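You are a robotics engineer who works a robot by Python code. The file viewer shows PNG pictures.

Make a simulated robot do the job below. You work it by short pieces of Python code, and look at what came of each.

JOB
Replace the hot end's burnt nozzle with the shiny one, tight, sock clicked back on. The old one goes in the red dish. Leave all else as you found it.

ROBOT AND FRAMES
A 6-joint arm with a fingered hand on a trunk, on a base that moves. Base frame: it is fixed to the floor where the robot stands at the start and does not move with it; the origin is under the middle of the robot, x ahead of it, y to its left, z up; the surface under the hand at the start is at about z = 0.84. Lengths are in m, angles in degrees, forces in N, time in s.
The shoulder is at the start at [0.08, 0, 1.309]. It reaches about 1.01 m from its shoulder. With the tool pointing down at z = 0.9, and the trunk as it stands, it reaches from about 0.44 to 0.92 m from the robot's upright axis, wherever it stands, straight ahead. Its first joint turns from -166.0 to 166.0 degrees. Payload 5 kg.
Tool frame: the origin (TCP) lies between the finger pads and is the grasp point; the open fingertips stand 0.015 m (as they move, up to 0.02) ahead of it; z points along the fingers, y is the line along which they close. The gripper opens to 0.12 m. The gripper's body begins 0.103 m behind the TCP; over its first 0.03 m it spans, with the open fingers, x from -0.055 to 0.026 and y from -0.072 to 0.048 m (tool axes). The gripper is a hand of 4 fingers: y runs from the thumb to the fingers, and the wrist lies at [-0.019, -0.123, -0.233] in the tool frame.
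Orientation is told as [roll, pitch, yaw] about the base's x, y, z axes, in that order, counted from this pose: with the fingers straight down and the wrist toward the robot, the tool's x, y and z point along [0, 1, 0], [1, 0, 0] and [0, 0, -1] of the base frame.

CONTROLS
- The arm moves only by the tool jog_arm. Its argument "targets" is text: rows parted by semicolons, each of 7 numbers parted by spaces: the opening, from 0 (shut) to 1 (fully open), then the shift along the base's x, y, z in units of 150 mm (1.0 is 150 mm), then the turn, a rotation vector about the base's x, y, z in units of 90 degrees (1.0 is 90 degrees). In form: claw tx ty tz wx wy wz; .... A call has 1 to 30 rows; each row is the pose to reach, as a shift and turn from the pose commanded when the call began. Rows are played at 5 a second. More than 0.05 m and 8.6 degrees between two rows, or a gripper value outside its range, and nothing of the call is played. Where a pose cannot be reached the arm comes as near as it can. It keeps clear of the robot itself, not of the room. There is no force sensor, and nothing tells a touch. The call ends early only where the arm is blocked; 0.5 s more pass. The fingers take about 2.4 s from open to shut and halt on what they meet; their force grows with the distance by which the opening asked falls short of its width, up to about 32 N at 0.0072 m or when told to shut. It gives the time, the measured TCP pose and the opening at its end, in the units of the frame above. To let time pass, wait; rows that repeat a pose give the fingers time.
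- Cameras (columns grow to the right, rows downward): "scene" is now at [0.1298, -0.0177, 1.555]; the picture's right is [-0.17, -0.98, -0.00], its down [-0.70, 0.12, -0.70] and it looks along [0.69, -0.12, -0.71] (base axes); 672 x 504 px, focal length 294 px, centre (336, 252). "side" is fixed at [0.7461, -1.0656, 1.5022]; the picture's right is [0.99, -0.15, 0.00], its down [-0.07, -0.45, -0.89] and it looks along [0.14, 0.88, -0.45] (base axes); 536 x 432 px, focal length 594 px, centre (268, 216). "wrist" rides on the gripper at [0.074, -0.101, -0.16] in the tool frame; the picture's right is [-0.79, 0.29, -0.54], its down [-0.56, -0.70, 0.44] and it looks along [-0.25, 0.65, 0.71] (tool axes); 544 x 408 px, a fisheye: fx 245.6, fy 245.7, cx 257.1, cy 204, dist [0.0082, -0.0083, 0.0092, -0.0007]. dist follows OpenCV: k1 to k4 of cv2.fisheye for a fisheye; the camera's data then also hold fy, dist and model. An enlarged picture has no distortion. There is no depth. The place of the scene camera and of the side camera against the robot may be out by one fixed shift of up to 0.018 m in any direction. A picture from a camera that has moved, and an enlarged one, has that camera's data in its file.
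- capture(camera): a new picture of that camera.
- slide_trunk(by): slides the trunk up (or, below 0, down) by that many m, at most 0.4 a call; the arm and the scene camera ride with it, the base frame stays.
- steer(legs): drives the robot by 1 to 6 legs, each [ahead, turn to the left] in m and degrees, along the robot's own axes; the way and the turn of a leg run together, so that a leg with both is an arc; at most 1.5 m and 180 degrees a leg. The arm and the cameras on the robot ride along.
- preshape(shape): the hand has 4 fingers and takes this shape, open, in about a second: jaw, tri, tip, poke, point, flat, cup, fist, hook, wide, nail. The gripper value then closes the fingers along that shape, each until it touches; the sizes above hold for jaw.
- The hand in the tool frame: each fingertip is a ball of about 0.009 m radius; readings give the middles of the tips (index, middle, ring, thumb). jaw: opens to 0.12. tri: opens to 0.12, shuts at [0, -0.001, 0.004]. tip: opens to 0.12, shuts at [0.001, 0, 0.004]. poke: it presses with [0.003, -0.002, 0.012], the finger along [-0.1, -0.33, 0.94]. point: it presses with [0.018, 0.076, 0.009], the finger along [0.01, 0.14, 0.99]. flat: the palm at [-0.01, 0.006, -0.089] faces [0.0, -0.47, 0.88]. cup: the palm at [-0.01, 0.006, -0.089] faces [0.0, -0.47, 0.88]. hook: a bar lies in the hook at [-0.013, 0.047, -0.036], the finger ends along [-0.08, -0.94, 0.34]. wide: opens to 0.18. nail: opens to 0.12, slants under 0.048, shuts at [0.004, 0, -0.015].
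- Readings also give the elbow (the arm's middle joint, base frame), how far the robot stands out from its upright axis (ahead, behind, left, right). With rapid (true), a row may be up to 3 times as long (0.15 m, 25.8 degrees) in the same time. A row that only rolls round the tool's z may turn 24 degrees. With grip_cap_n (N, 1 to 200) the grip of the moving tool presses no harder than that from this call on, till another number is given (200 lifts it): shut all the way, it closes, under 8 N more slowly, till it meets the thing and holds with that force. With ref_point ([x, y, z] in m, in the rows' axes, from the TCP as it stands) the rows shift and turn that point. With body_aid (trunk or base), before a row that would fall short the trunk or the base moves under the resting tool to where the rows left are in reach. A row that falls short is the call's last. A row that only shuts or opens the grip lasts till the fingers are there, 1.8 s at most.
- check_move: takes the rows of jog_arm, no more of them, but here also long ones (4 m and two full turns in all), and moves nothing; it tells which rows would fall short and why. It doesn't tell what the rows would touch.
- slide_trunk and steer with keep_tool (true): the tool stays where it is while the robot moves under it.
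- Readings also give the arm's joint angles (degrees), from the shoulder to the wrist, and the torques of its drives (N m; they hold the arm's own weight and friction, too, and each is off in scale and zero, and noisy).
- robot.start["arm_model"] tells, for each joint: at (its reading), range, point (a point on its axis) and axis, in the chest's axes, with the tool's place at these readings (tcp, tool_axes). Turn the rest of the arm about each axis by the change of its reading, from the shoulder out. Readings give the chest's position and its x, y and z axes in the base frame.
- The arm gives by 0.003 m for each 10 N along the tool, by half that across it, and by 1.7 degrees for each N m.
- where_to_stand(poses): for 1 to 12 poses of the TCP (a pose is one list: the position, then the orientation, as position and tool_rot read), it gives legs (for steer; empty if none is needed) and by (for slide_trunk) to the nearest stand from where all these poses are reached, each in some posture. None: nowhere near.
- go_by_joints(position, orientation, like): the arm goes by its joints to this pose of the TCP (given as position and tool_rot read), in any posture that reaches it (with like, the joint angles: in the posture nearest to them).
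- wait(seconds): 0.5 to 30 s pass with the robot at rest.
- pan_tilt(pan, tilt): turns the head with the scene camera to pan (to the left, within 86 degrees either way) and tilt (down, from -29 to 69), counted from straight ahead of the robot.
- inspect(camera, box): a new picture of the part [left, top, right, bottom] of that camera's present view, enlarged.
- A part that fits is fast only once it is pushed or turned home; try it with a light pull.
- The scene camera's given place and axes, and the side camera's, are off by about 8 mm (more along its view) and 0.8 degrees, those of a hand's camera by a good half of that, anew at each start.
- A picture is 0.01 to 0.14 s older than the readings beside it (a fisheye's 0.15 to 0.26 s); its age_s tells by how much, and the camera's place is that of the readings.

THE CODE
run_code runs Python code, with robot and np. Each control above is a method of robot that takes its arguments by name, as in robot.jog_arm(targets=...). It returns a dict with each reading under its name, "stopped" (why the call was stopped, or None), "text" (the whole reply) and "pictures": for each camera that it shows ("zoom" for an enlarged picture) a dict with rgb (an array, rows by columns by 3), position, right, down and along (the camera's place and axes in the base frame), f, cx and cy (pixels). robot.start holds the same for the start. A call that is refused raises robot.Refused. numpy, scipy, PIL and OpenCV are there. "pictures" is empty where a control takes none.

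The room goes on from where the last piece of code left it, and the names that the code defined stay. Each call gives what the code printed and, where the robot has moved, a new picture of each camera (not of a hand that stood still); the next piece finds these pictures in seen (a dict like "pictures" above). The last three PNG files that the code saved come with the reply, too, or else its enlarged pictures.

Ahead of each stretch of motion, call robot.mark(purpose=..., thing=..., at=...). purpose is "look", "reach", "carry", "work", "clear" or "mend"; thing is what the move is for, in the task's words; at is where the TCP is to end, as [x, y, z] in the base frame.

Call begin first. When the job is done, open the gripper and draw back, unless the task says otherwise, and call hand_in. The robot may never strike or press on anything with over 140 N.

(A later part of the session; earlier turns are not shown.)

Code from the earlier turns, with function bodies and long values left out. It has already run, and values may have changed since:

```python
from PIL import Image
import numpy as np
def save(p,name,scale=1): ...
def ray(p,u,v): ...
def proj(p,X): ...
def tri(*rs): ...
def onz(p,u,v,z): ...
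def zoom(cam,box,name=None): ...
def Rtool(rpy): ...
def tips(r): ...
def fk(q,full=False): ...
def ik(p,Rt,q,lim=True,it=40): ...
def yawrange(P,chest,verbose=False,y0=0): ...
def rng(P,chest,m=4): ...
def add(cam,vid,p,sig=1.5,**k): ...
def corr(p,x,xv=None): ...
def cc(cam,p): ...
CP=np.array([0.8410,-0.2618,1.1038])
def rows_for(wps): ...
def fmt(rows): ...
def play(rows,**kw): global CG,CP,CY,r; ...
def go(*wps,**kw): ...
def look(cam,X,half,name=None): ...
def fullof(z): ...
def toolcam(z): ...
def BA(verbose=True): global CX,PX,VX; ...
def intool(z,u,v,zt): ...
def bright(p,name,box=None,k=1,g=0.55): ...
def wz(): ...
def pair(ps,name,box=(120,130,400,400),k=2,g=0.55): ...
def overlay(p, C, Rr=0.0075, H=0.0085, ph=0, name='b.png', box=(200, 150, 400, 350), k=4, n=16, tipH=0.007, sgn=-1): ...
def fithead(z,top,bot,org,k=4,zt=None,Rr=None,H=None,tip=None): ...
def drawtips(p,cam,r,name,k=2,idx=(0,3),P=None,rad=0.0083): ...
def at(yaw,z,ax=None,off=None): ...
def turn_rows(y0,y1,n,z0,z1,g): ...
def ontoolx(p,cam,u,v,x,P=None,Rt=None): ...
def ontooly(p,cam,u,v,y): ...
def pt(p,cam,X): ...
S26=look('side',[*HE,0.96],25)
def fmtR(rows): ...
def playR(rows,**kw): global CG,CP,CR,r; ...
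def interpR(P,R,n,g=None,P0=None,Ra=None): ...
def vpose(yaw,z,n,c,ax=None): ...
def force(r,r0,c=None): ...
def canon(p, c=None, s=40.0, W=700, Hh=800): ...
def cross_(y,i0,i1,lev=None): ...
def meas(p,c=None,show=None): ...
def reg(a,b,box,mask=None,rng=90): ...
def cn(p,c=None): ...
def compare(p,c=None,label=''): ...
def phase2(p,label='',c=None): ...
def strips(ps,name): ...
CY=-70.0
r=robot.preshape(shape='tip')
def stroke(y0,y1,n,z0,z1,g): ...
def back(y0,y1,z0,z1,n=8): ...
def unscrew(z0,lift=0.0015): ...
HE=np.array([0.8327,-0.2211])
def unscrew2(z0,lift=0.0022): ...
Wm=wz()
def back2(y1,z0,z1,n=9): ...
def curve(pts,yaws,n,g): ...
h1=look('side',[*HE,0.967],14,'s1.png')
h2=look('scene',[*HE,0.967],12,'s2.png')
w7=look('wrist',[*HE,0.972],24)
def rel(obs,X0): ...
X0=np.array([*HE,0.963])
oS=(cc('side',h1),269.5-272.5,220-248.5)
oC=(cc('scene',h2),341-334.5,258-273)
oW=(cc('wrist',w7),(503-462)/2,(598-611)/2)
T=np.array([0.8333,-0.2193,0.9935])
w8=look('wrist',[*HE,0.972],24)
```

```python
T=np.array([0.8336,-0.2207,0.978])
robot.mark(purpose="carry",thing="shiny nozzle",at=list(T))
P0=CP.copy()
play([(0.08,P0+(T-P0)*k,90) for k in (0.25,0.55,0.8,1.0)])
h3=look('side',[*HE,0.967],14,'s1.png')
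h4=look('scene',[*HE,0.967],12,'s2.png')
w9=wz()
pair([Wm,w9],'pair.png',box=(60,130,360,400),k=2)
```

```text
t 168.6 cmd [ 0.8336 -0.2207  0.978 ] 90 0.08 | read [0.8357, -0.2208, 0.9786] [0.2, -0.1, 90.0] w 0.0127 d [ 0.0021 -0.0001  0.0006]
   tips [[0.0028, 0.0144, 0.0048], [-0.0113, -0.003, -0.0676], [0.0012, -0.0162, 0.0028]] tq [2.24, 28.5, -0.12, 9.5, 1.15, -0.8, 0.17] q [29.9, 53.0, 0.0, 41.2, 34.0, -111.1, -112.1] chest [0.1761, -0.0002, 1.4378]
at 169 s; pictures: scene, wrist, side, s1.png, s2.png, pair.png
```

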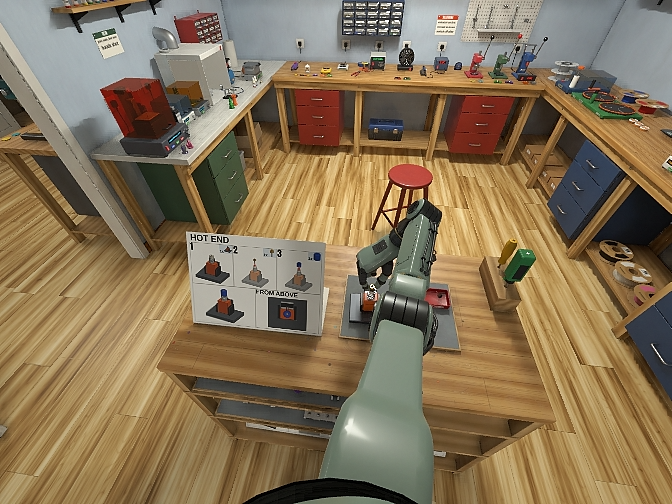

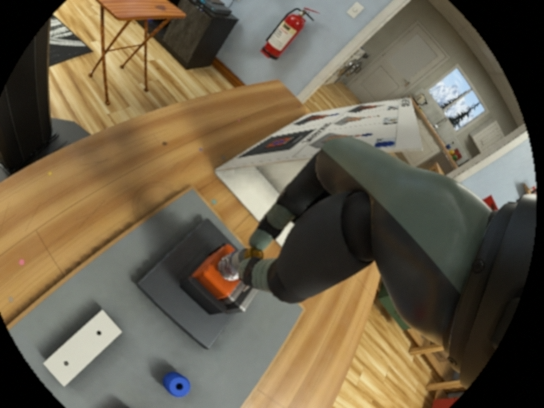

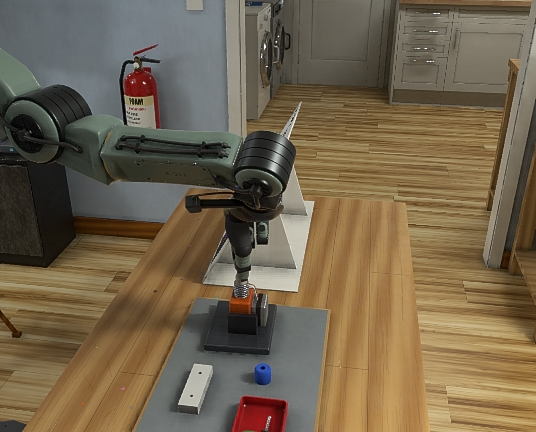

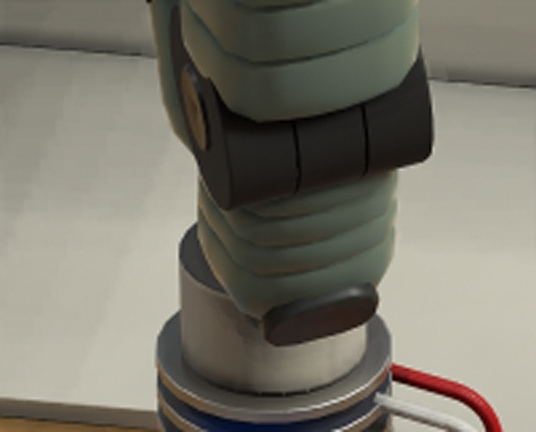

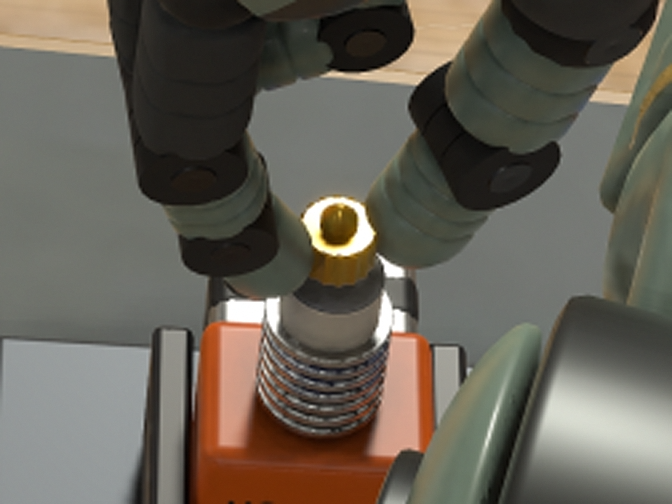

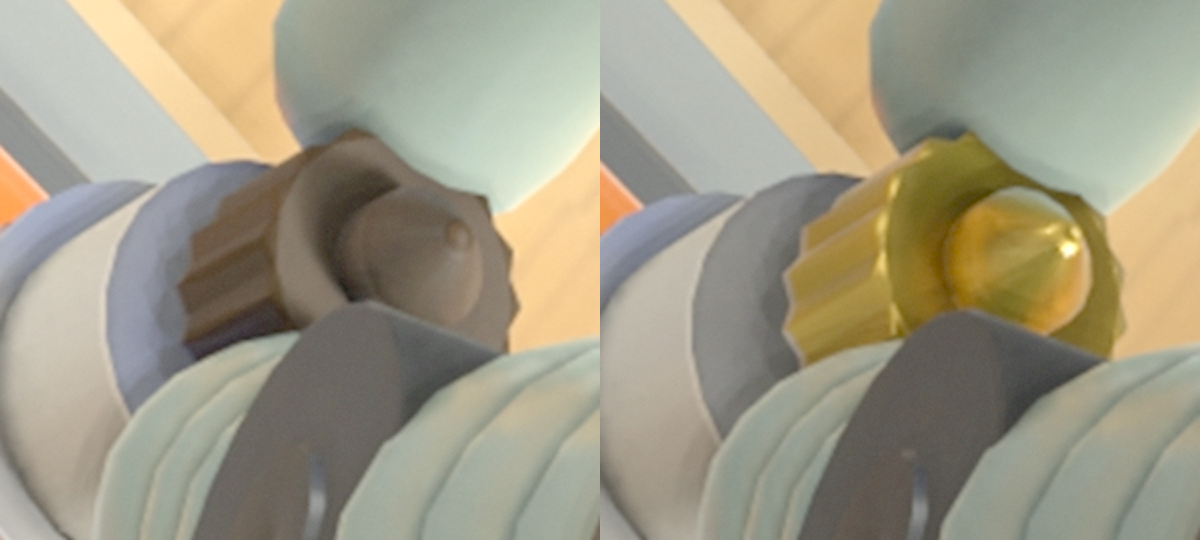

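```python
robot.mark(purpose="work",thing="shiny nozzle",at=[*HE,0.976])
rows=[(0.08,at(90,0.9768)+[-0.0004,0,0],90)]+stroke(90,-70,10,0.9768,0.9760,0.08)
play(rows,grip_cap_n=10)
h3=look('side',[*HE,0.96],25,'s1.png')
h4=look('scene',[*HE,0.967],12,'s2.png')
w10=wz()
pair([w9,w10],'pair.png',box=(60,130,360,400),k=2)
```

```text
t 171.4 cmd [ 0.8319 -0.2214  0.976 ] -70.0 0.08 | read [0.8333, -0.2221, 0.9765] [0.2, 0.0, -70.2] w 0.0097 d [ 0.0014 -0.0007  0.0005]
   tips [[0.0026, 0.0131, 0.0052], [-0.0113, -0.003, -0.0676], [0.0004, -0.0162, 0.0032]] tq [0.96, 19.71, 0.3, 9.09, -0.75, 0.45, 0.03] q [12.3, 25.2, 0.0, 92.3, -30.7, -94.7, 49.0] chest [0.1759, -0.0002, 1.4378]
at 171 s; pictures: scene, wrist, side, s1.png, s2.png, pair.png
```

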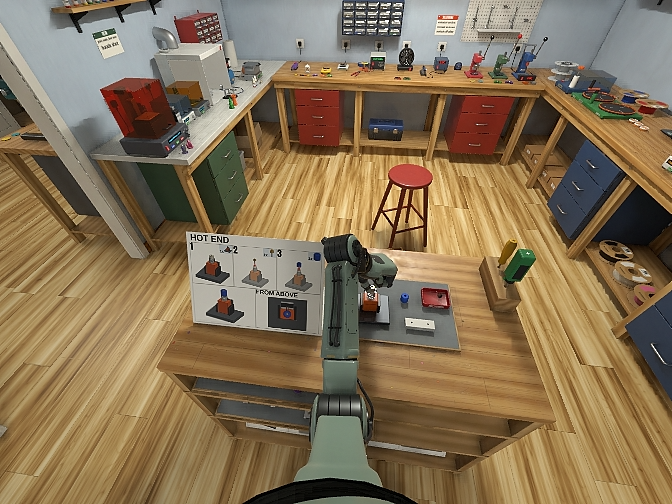

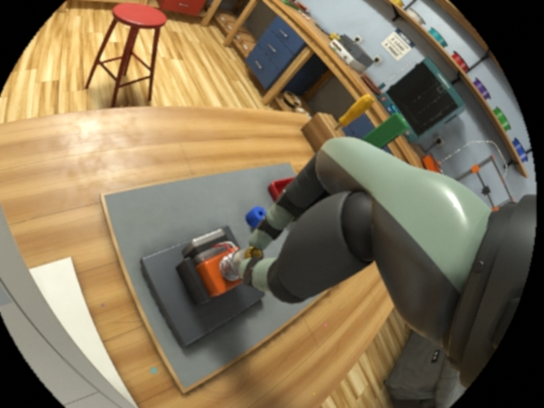

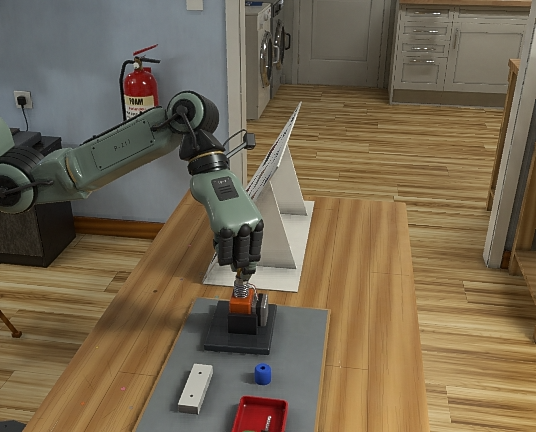

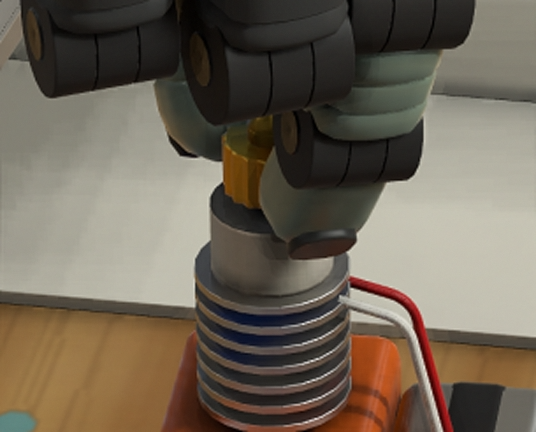

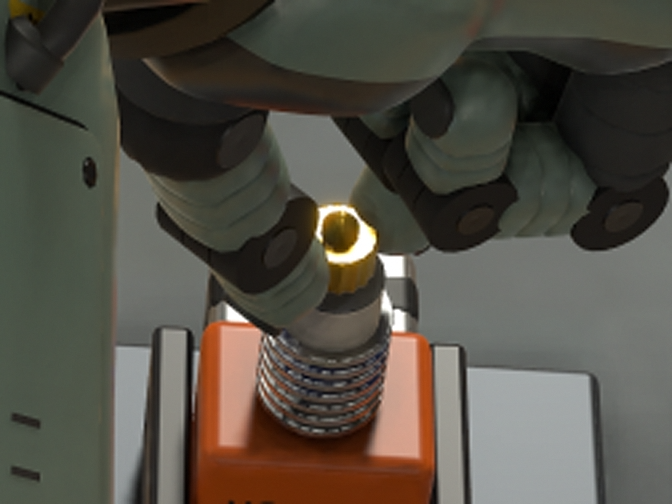

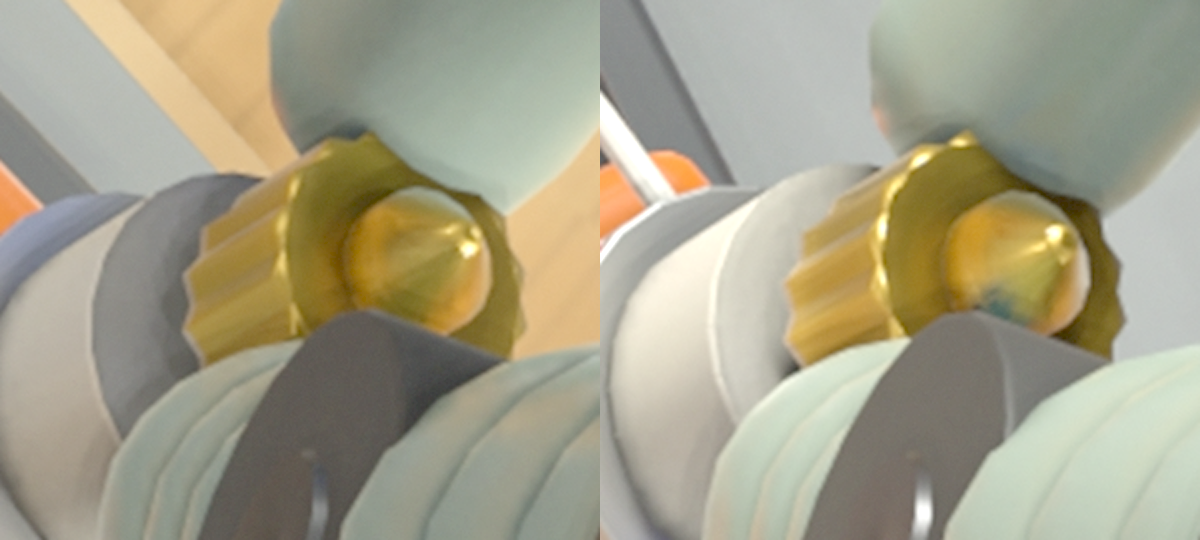

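```python
def screw(z0,y0=95,y1=-70,n=10,dz=0.0007):
    rows=[(0.08,CP.copy(),CY),(0.08,CP.copy(),CY)]+stroke(y0,y1,n,z0,z0-dz,0.08)
    play(rows,grip_cap_n=10)
robot.mark(purpose="work",thing="shiny nozzle",at=[*HE,0.975])
play(back2(95,0.976,0.9758,n=8)); screw(0.9758); w11=wz()
play(back2(95,CP[2],0.9755,n=8)); screw(0.9755); w12=wz()
h5=look('side',[*HE,0.96],25)
pair([w10,w11,w12],'pair.png',box=(60,130,360,400),k=2)
pair([h3,h5],'s1.png',box=(170,90,370,320),k=3,g=0.7)
```

```text
t 175.4 cmd [ 0.8335 -0.221   0.9758] 95.0 0.22 | read [0.8338, -0.2216, 0.9759] [-0.1, -0.2, 95.0] w 0.0278 d [ 0.0003 -0.0006  0.0001]
   tips [[0.0023, 0.0178, 0.0037], [-0.0102, -0.0055, -0.0582], [0.0017, -0.0194, 0.0015]] tq [0.99, 28.96, -1.28, 9.28, 0.94, -0.83, 0.2] q [29.4, 55.4, 0.0, 36.0, 32.2, -111.0, -117.9] chest [0.1755, -0.0004, 1.4378]
t 179.3 cmd [ 0.8319 -0.2214  0.9751] -70.0 0.08 | read [0.8341, -0.2213, 0.9753] [0.5, -0.1, -70.1] w 0.0122 d [0.0022 0.0001 0.0002]
   tips [[0.0027, 0.0127, 0.0048], [-0.0105, -0.0028, -0.0692], [-0.0015, -0.0148, 0.0028]] tq [0.47, 21.37, -0.31, 10.07, -1.06, 1.03, 0.15] q [12.3, 25.0, 0.0, 92.3, -30.6, -94.4, 49.2] chest [0.1756, -0.0005, 1.4378]
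t 183.3 cmd [ 0.8335 -0.221   0.9755] 95.0 0.22 | read [0.8343, -0.2207, 0.9759] [-0.1, 0.1, 95.1] w 0.0279 d [0.0008 0.0003 0.0004]
   tips [[0.0005, 0.0211, 0.004], [-0.0119, -0.0041, -0.0564], [-0.0002, -0.0226, 0.0023]] tq [1.08, 28.37, -0.74, 9.11, 0.91, -0.89, 0.25] q [29.3, 55.2, 0.0, 36.5, 32.1, -111.2, -117.8] chest [0.1755, -0.0004, 1.4378]
t 187.2 cmd [ 0.8319 -0.2214  0.9748] -70.0 0.08 | read [0.8333, -0.2216, 0.9763] [0.2, -0.1, -70.2] w 0.011 d [ 0.0014 -0.0002  0.0015]
   tips [[0.0023, 0.0138, 0.0053], [-0.0109, -0.0043, -0.0625], [0.0, -0.0159, 0.0029]] tq [0.88, 21.08, -0.38, 8.19, -1.09, 0.61, 0.18] q [12.4, 25.1, 0.0, 92.3, -30.6, -94.5, 49.1] chest [0.1757, -0.0001, 1.4378]
at 187 s; pictures: scene, wrist, side, pair.png, s1.png
```

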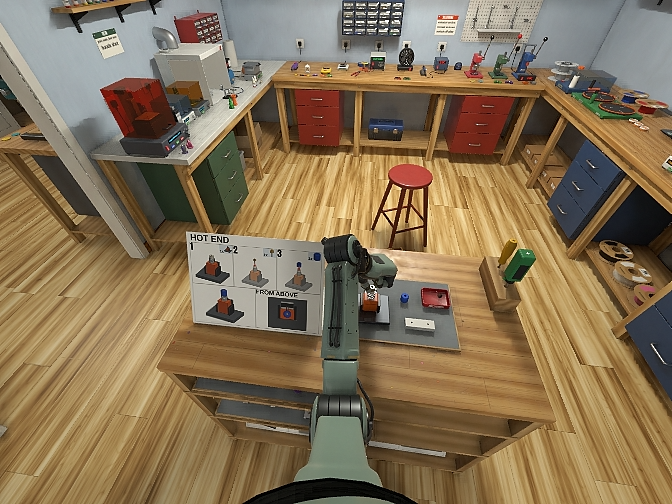

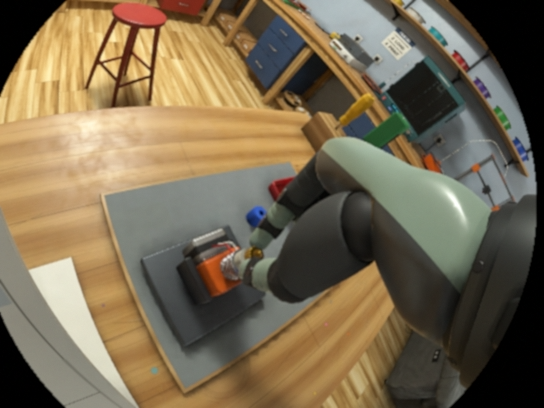

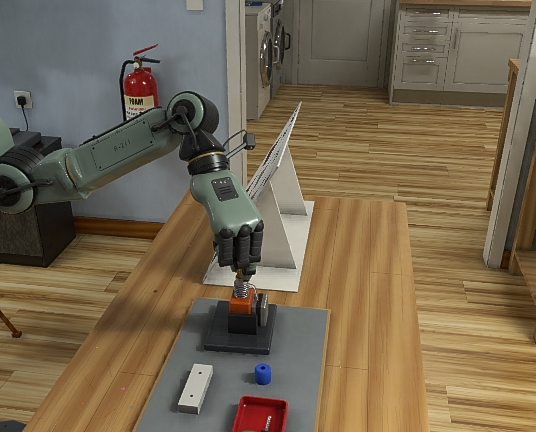

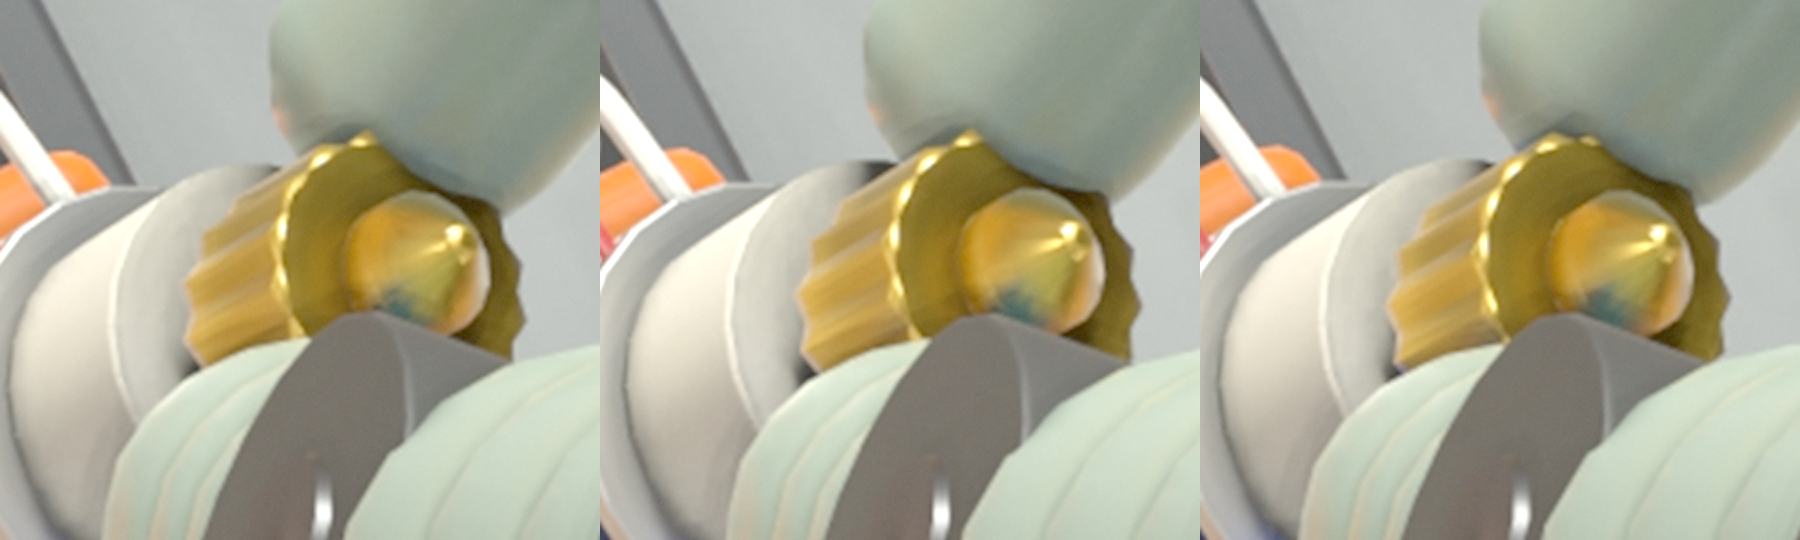

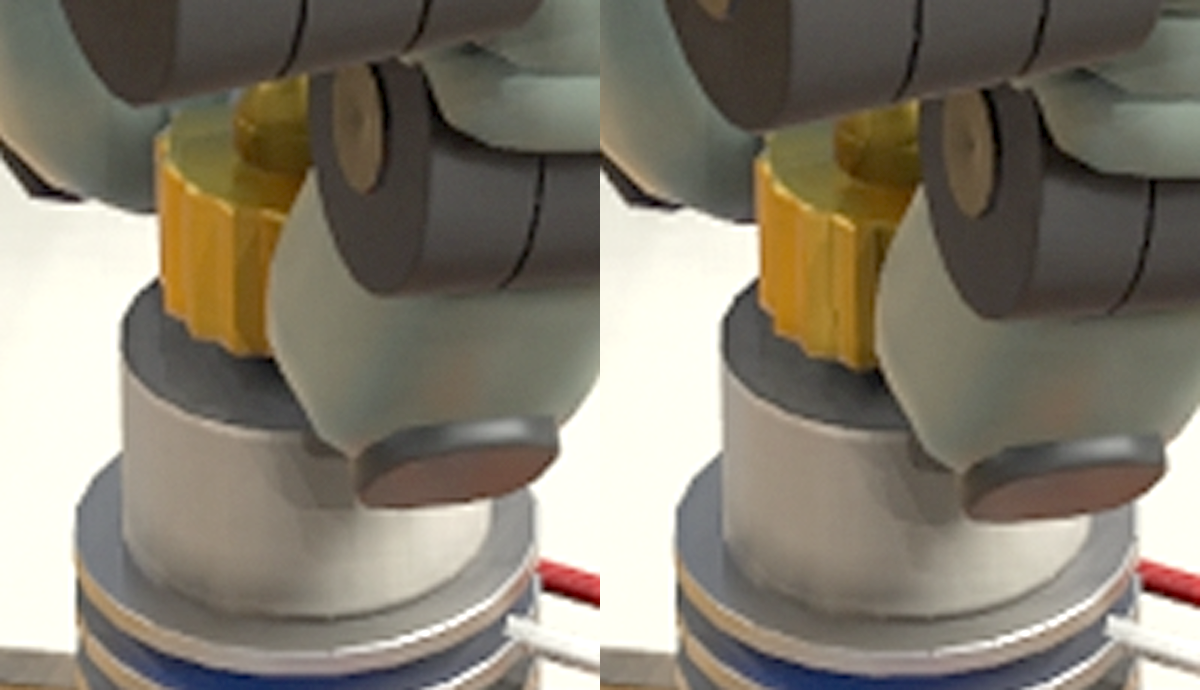

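```python
robot.mark(purpose="work",thing="shiny nozzle",at=[*HE,0.974])
WS=[]
for z in (0.9751,0.9747,0.9744,0.9741):
    play(back2(95,CP[2],z,n=8)); screw(z,dz=0.0005); WS.append(wz())
    if r['stopped'] or not (0.008<r['width']<0.016): break
h6=look('side',[*HE,0.96],25)
pair([w12,WS[1],WS[-1]],'pair.png',box=(60,130,360,400),k=2)
pair([h5,h6],'s1.png',box=(170,90,370,320),k=3,g=0.7)
```

```text
t 191.1 cmd [ 0.8335 -0.221   0.9751] 95.0 0.22 | read [0.8339, -0.221, 0.9746] [-0.1, 0.1, 95.1] w 0.0284 d [ 0.0004  0.     -0.0005]
   tips [[0.0012, 0.0211, 0.0047], [-0.011, -0.005, -0.0559], [-0.0005, -0.0234, 0.0027]] tq [0.22, 27.95, -0.45, 8.7, 1.14, -0.62, 0.14] q [29.3, 55.2, 0.0, 36.4, 32.2, -111.1, -117.9] chest [0.176, -0.0001, 1.4378]
t 195.0 cmd [ 0.8319 -0.2214  0.9746] -70.0 0.08 | read [0.8324, -0.2221, 0.9755] [0.2, -0.1, -70.2] w 0.0137 d [ 0.0005 -0.0007  0.0009]
   tips [[0.0038, 0.0129, 0.0056], [-0.0107, -0.0026, -0.0696], [-0.0002, -0.0157, 0.002]] tq [-0.84, 22.31, -0.86, 10.04, -0.67, 0.89, 0.2] q [12.3, 25.2, 0.0, 92.2, -30.7, -94.5, 49.2] chest [0.1758, -0.0004, 1.4378]
t 199.0 cmd [ 0.8335 -0.221   0.9747] 95.0 0.22 | read [0.8341, -0.2211, 0.9746] [0.1, -0.1, 95.1] w 0.0296 d [ 0.0006 -0.0001 -0.0001]
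   tips [[0.0026, 0.0179, 0.0028], [-0.0115, -0.0039, -0.0584], [-0.0003, -0.0191, 0.0017]] tq [1.42, 29.71, -0.38, 8.96, 1.17, -0.67, -0.07] q [29.3, 55.5, 0.0, 35.5, 32.0, -110.9, -118.2] chest [0.1758, -0.0001, 1.4378]
t 202.7 cmd [ 0.8319 -0.2214  0.9742] -70.0 0.08 | read [0.8333, -0.2226, 0.9742] [0.0, 0.2, -70.4] w 0.0128 d [ 0.0014 -0.0012 -0.    ]
   tips [[0.0023, 0.0143, 0.005], [-0.0109, -0.0028, -0.0691], [0.0001, -0.0148, 0.0032]] tq [0.63, 22.84, 0.56, 10.36, -1.09, 0.89, 0.02] q [12.3, 25.3, 0.0, 91.9, -30.6, -94.8, 49.2] chest [0.1763, -0.0001, 1.4378]
t 206.5 cmd [ 0.8335 -0.221   0.9744] 95.0 0.22 | read [0.8345, -0.221, 0.9723] [-0.2, -0.1, 95.0] w 0.0293 d [ 0.001   0.     -0.0021]
   tips [[0.0005, 0.0207, 0.0045], [-0.0115, -0.0043, -0.0554], [0.0002, -0.023, 0.0024]] tq [0.11, 29.34, -1.13, 8.86, 1.21, -0.81, 0.29] q [29.4, 55.1, 0.0, 36.3, 32.4, -111.0, -118.0] chest [0.176, -0.0001, 1.4378]
t 210.6 cmd [ 0.8319 -0.2214  0.9739] -70.0 0.08 | read [0.8335, -0.2221, 0.9748] [0.2, -0.1, -70.1] w 0.0125 d [ 0.0016 -0.0007  0.0009]
   tips [[0.0019, 0.0126, 0.0056], [-0.01, -0.003, -0.0683], [-0.0009, -0.0143, 0.0029]] tq [-0.25, 21.46, -0.92, 10.45, -0.54, 0.94, 0.23] q [12.3, 25.1, 0.0, 92.1, -30.7, -94.4, 49.2] chest [0.1758, -0.0006, 1.4378]
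t 214.5 cmd [ 0.8335 -0.221   0.9741] 95.0 0.22 | read [0.8346, -0.2216, 0.9733] [-0.2, -0.2, 95.1] w 0.0259 d [ 0.0011 -0.0006 -0.0008]
   tips [[0.0012, 0.0208, 0.0044], [-0.0125, -0.0041, -0.0556], [0.0001, -0.0248, 0.0036]] tq [0.11, 27.79, 0.14, 9.53, 1.08, -0.83, 0.23] q [29.4, 55.3, 0.0, 35.9, 32.3, -110.9, -118.1] chest [0.1763, -0.0003, 1.4378]
t 217.9 cmd [ 0.8319 -0.2214  0.9736] -70.0 0.08 | read [0.8332, -0.2227, 0.9742] [0.3, -0.5, -70.1] w 0.0128 d [ 0.0013 -0.0013  0.0006]
   tips [[0.0024, 0.0126, 0.0049], [-0.0124, -0.0027, -0.0688], [-0.0009, -0.0156, 0.0029]] tq [-0.41, 22.35, -1.05, 10.31, -0.48, 1.17, 0.3] q [12.2, 24.9, 0.0, 92.2, -30.9, -94.1, 49.3] chest [0.1762, -0.0003, 1.4378]
at 218 s; pictures: scene, wrist, side, pair.png, s1.png
```

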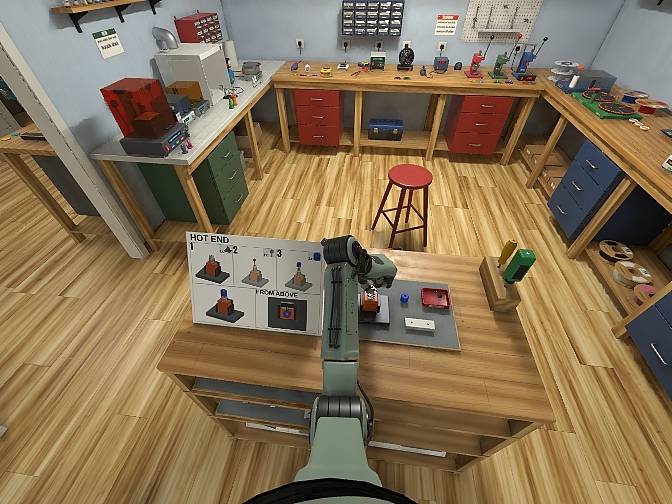

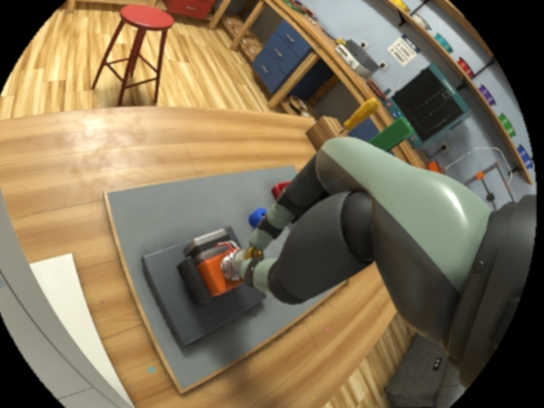

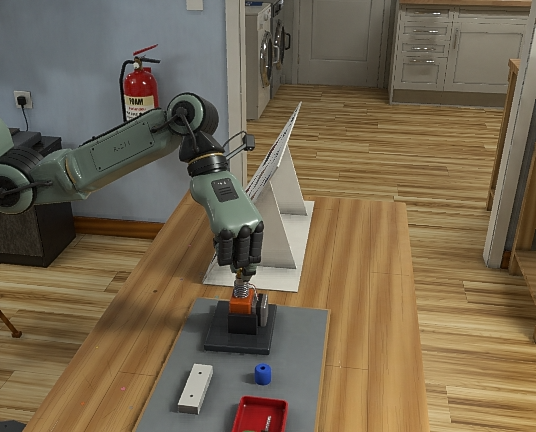

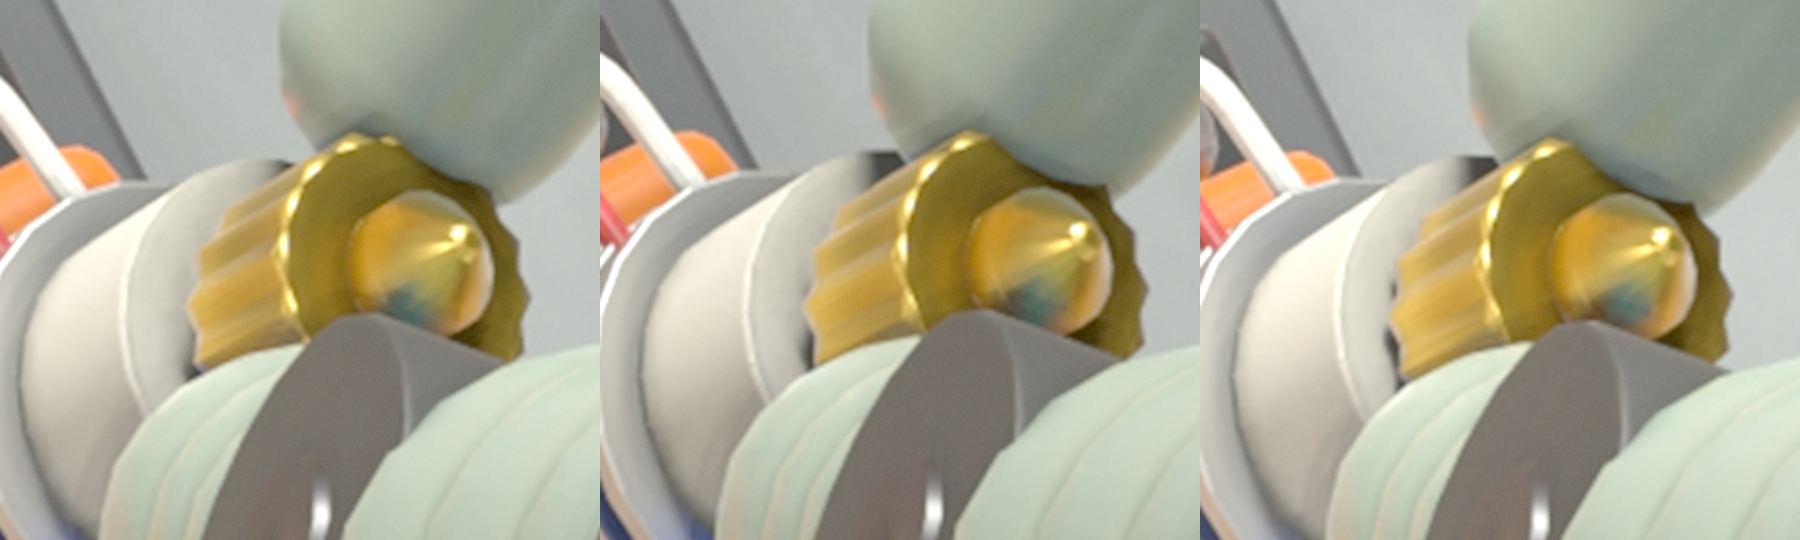

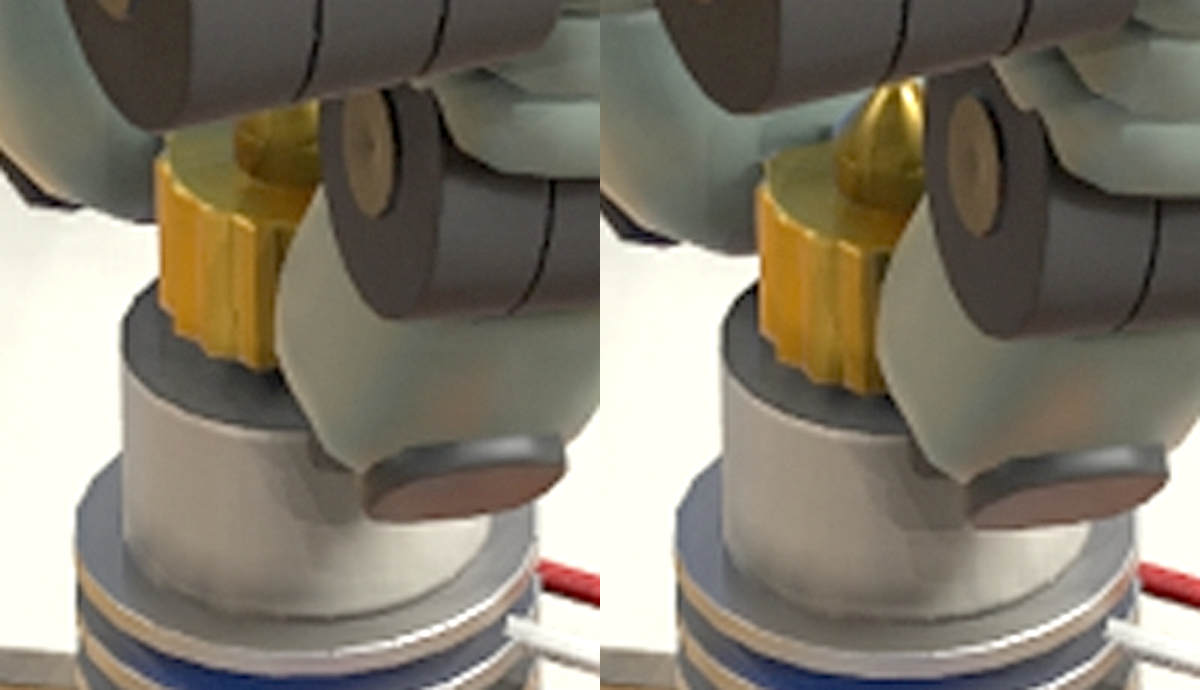

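```python
robot.mark(purpose="work",thing="shiny nozzle",at=[*HE,0.974])
play([(0.27,CP.copy(),-70)]+stroke(-70,-10,4,0.9736,0.9738,0.27))
N1=look('side',[*HE,0.96],25)
compare(N1,None,'N1')
strips([S26,N1],'s1.png')
```

```text
t 220.4 cmd [ 0.8326 -0.2219  0.9738] -10.0 0.27 | read [0.8336, -0.2229, 0.9741] [-0.3, -0.2, -9.9] w 0.0354 d [ 0.001  -0.001   0.0003]
   tips [[0.0, 0.0257, 0.0052], [-0.0111, -0.0042, -0.0554], [0.0, -0.0259, 0.0033]] tq [0.77, 20.66, -0.48, 10.74, 0.54, 1.4, 0.24] q [25.8, 21.8, 0.0, 97.5, 9.3, -83.2, -13.9] chest [0.1761, -0.0006, 1.4378]
N1 fins [-18.5  -7.1   0.9] cone [-18.9 -33.9   0.9] rise mm 0.788 phase 2.1 amp 4.6
at 220 s; pictures: scene, wrist, side, s1.png
```

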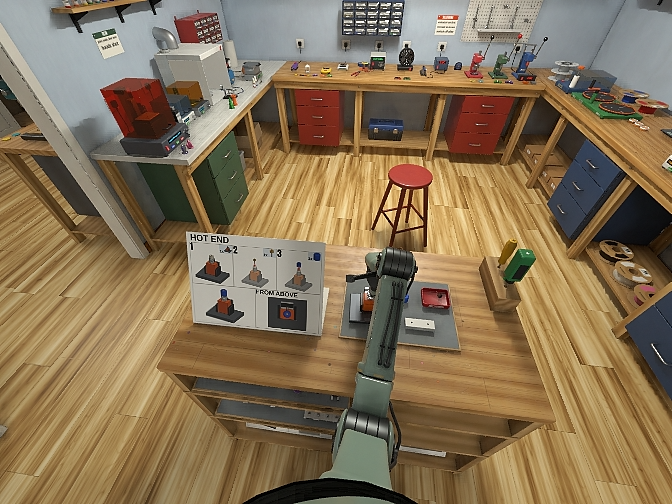

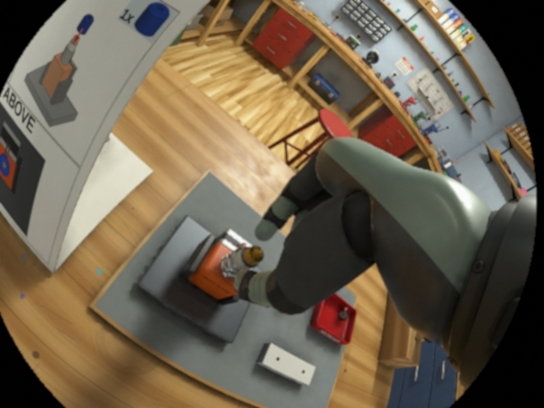

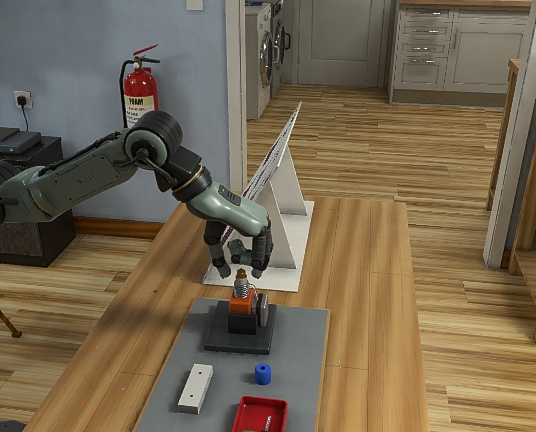

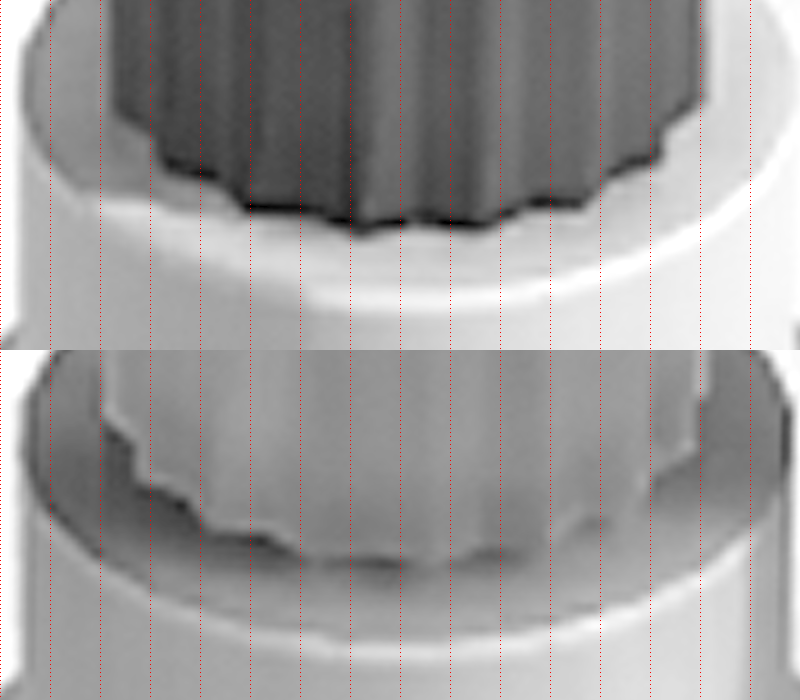

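```python
robot.mark(purpose="work",thing="shiny nozzle",at=[*HE,0.9735])
s=stroke(-10,95,6,0.9738,0.9738,0.27); s[-1]=(0.22,s[-1][1],s[-1][2])
play(s); screw(0.9738,dz=0.0003); wa=wz()
play(back2(95,CP[2],0.9736,n=8))
play([(0.08,CP.copy(),CY),(0.08,CP.copy(),CY)],grip_cap_n=10); wb=wz()
play(stroke(95,-5,7,0.9736,0.9734,0.08)); wc=wz()
N2=look('side',[*HE,0.96],25)
compare(N2,None,'N2')
pair([wa,wb,wc],'pair.png',box=(60,130,360,400),k=2)
strips([S26,N1,N2],'s1.png')
```

```text
t 222.3 cmd [ 0.8335 -0.221   0.9738] 95.0 0.22 | read [0.8334, -0.221, 0.9754] [-0.1, -0.1, 95.0] w 0.0316 d [-0.0001  0.      0.0016]
   tips [[0.0009, 0.0218, 0.006], [-0.0116, -0.0034, -0.0553], [-0.0001, -0.0238, 0.0023]] tq [0.84, 28.58, -0.68, 9.12, 0.92, -0.86, 0.19] q [29.4, 55.5, 0.0, 35.5, 32.2, -110.8, -118.0] chest [0.1762, -0.0002, 1.4378]
t 225.9 cmd [ 0.8319 -0.2214  0.9735] -70.0 0.08 | read [0.8332, -0.2221, 0.974] [0.4, -0.2, -70.1] w 0.0122 d [ 0.0013 -0.0007  0.0005]
   tips [[0.002, 0.0129, 0.0039], [-0.0112, -0.0018, -0.0699], [0.0002, -0.0156, 0.0033]] tq [0.75, 22.89, -0.51, 10.36, -1.16, 1.21, 0.14] q [12.4, 24.9, 0.0, 92.2, -30.6, -94.1, 49.3] chest [0.176, -0.0001, 1.4378]
t 229.8 cmd [ 0.8335 -0.221   0.9736] 95.0 0.22 | read [0.834, -0.221, 0.9724] [-0.4, -0.3, 95.1] w 0.0311 d [ 0.0005  0.     -0.0012]
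   tips [[0.0006, 0.0227, 0.0054], [-0.0106, -0.0044, -0.0559], [-0.0003, -0.0239, 0.0023]] tq [1.05, 28.76, -0.2, 7.92, 1.23, -0.7, 0.13] q [29.4, 55.1, 0.0, 36.2, 32.4, -110.9, -118.1] chest [0.1762, 0.0, 1.4378]
t 231.5 cmd [ 0.8335 -0.221   0.9736] 95.0 0.08 | read [0.834, -0.2215, 0.9724] [-0.2, -0.3, 94.8] w 0.0137 d [ 0.0005 -0.0005 -0.0012]
   tips [[0.003, 0.0131, 0.0041], [-0.0107, -0.0056, -0.0639], [-0.0002, -0.0156, 0.0035]] tq [-0.08, 28.83, -0.24, 9.28, 1.28, -0.89, 0.13] q [29.4, 55.0, 0.0, 36.3, 32.4, -110.8, -117.9] chest [0.1761, -0.0004, 1.4378]
t 233.6 cmd [ 0.8326 -0.2219  0.9734] -5.0 0.08 | read [0.8343, -0.2233, 0.9726] [0.1, 0.0, -5.0] w 0.0131 d [ 0.0017 -0.0014 -0.0008]
   tips [[0.0029, 0.0142, 0.0046], [-0.0117, -0.0025, -0.0695], [-0.0002, -0.0156, 0.0035]] tq [1.11, 20.42, -0.34, 9.26, 0.38, 1.63, 0.16] q [27.0, 22.5, 0.0, 96.2, 13.1, -83.9, -19.3] chest [0.176, -0.0004, 1.4378]
N2 fins [-17.8  -3.8   0.9] cone [-17.5 -11.9   0.9] rise mm 0.236 phase 4.8 amp 5.6
at 234 s; pictures: scene, wrist, side, pair.png, s1.png
```

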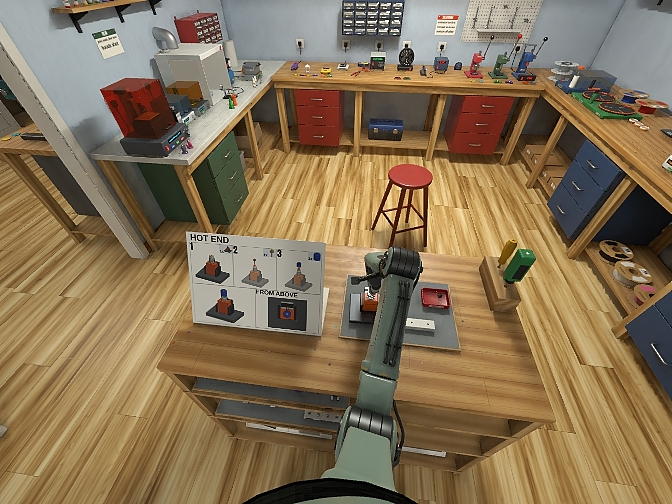

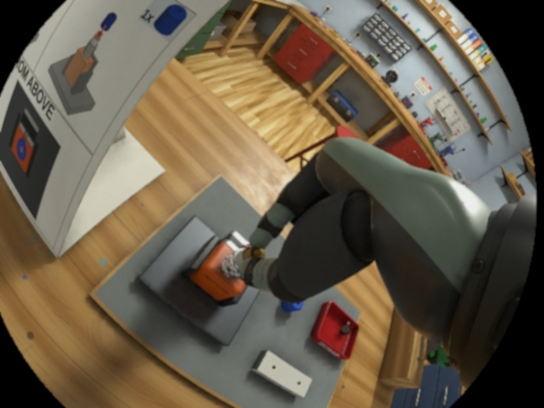

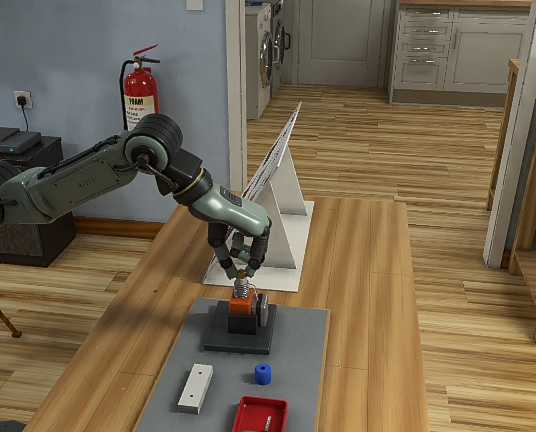

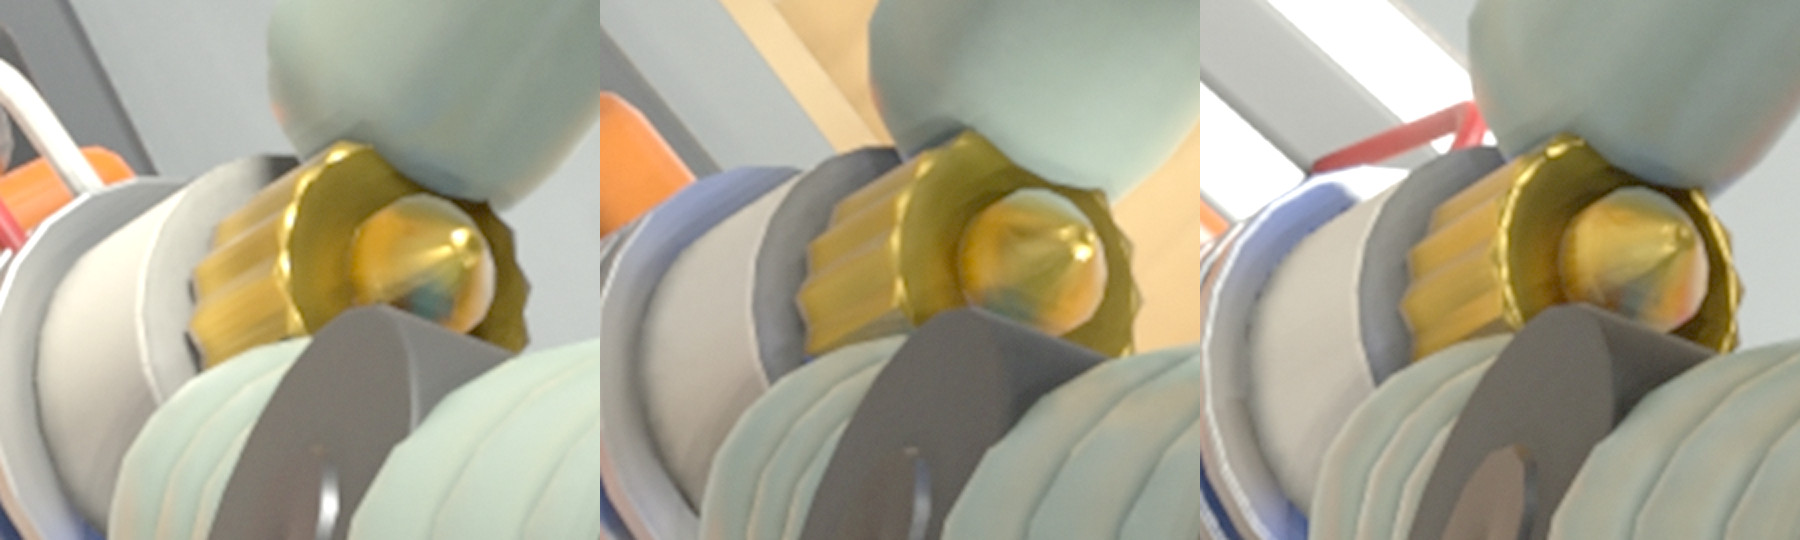

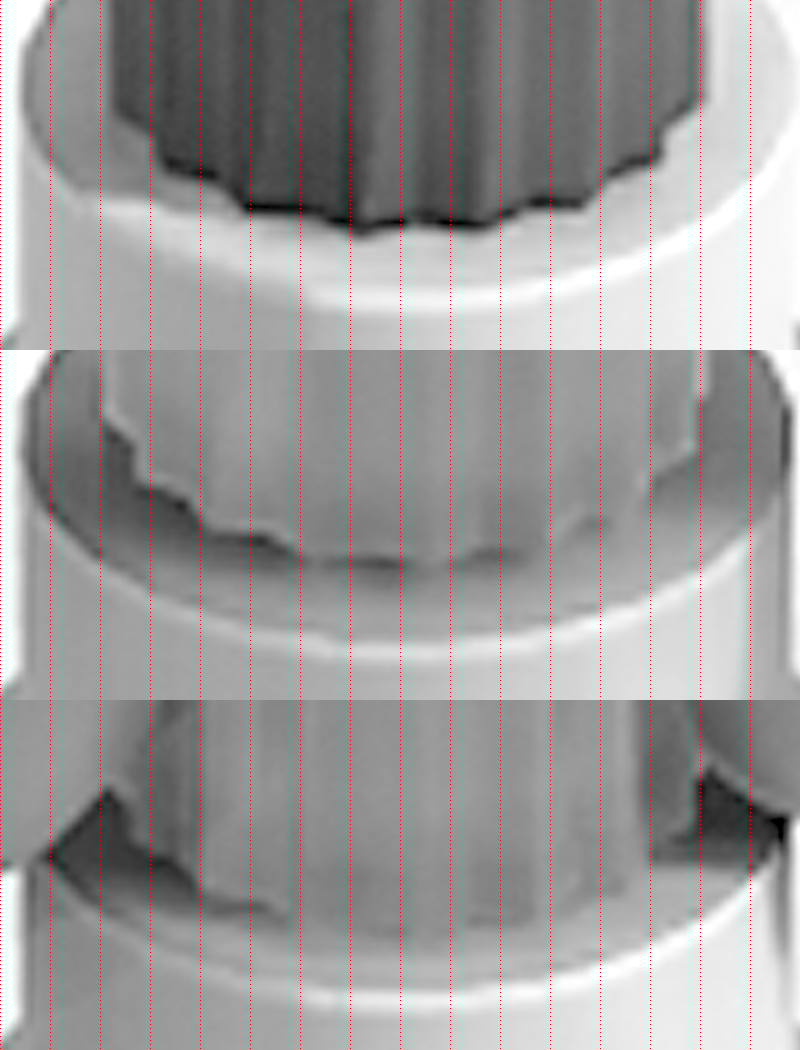

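```python
play(stroke(-5,-42,3,0.9734,0.9733,0.08)); wd=wz()
pair([wb,wc,wd],'pair.png',box=(60,130,360,400),k=2)
```

```text
t 234.8 cmd [ 0.8322 -0.2217  0.9733] -42.0 0.08 | read [0.8338, -0.223, 0.9729] [0.2, -0.3, -42.1] w 0.0126 d [ 0.0016 -0.0013 -0.0004]
   tips [[0.0029, 0.0142, 0.0046], [-0.0117, -0.0025, -0.0695], [0.0007, -0.0143, 0.0031]] tq [-0.12, 20.85, -0.34, 9.78, -0.3, 1.51, 0.05] q [18.0, 20.8, 0.0, 98.8, -14.1, -84.9, 20.8] chest [0.1761, -0.0003, 1.4378]
at 235 s; pictures: scene, wrist, side, pair.png
```

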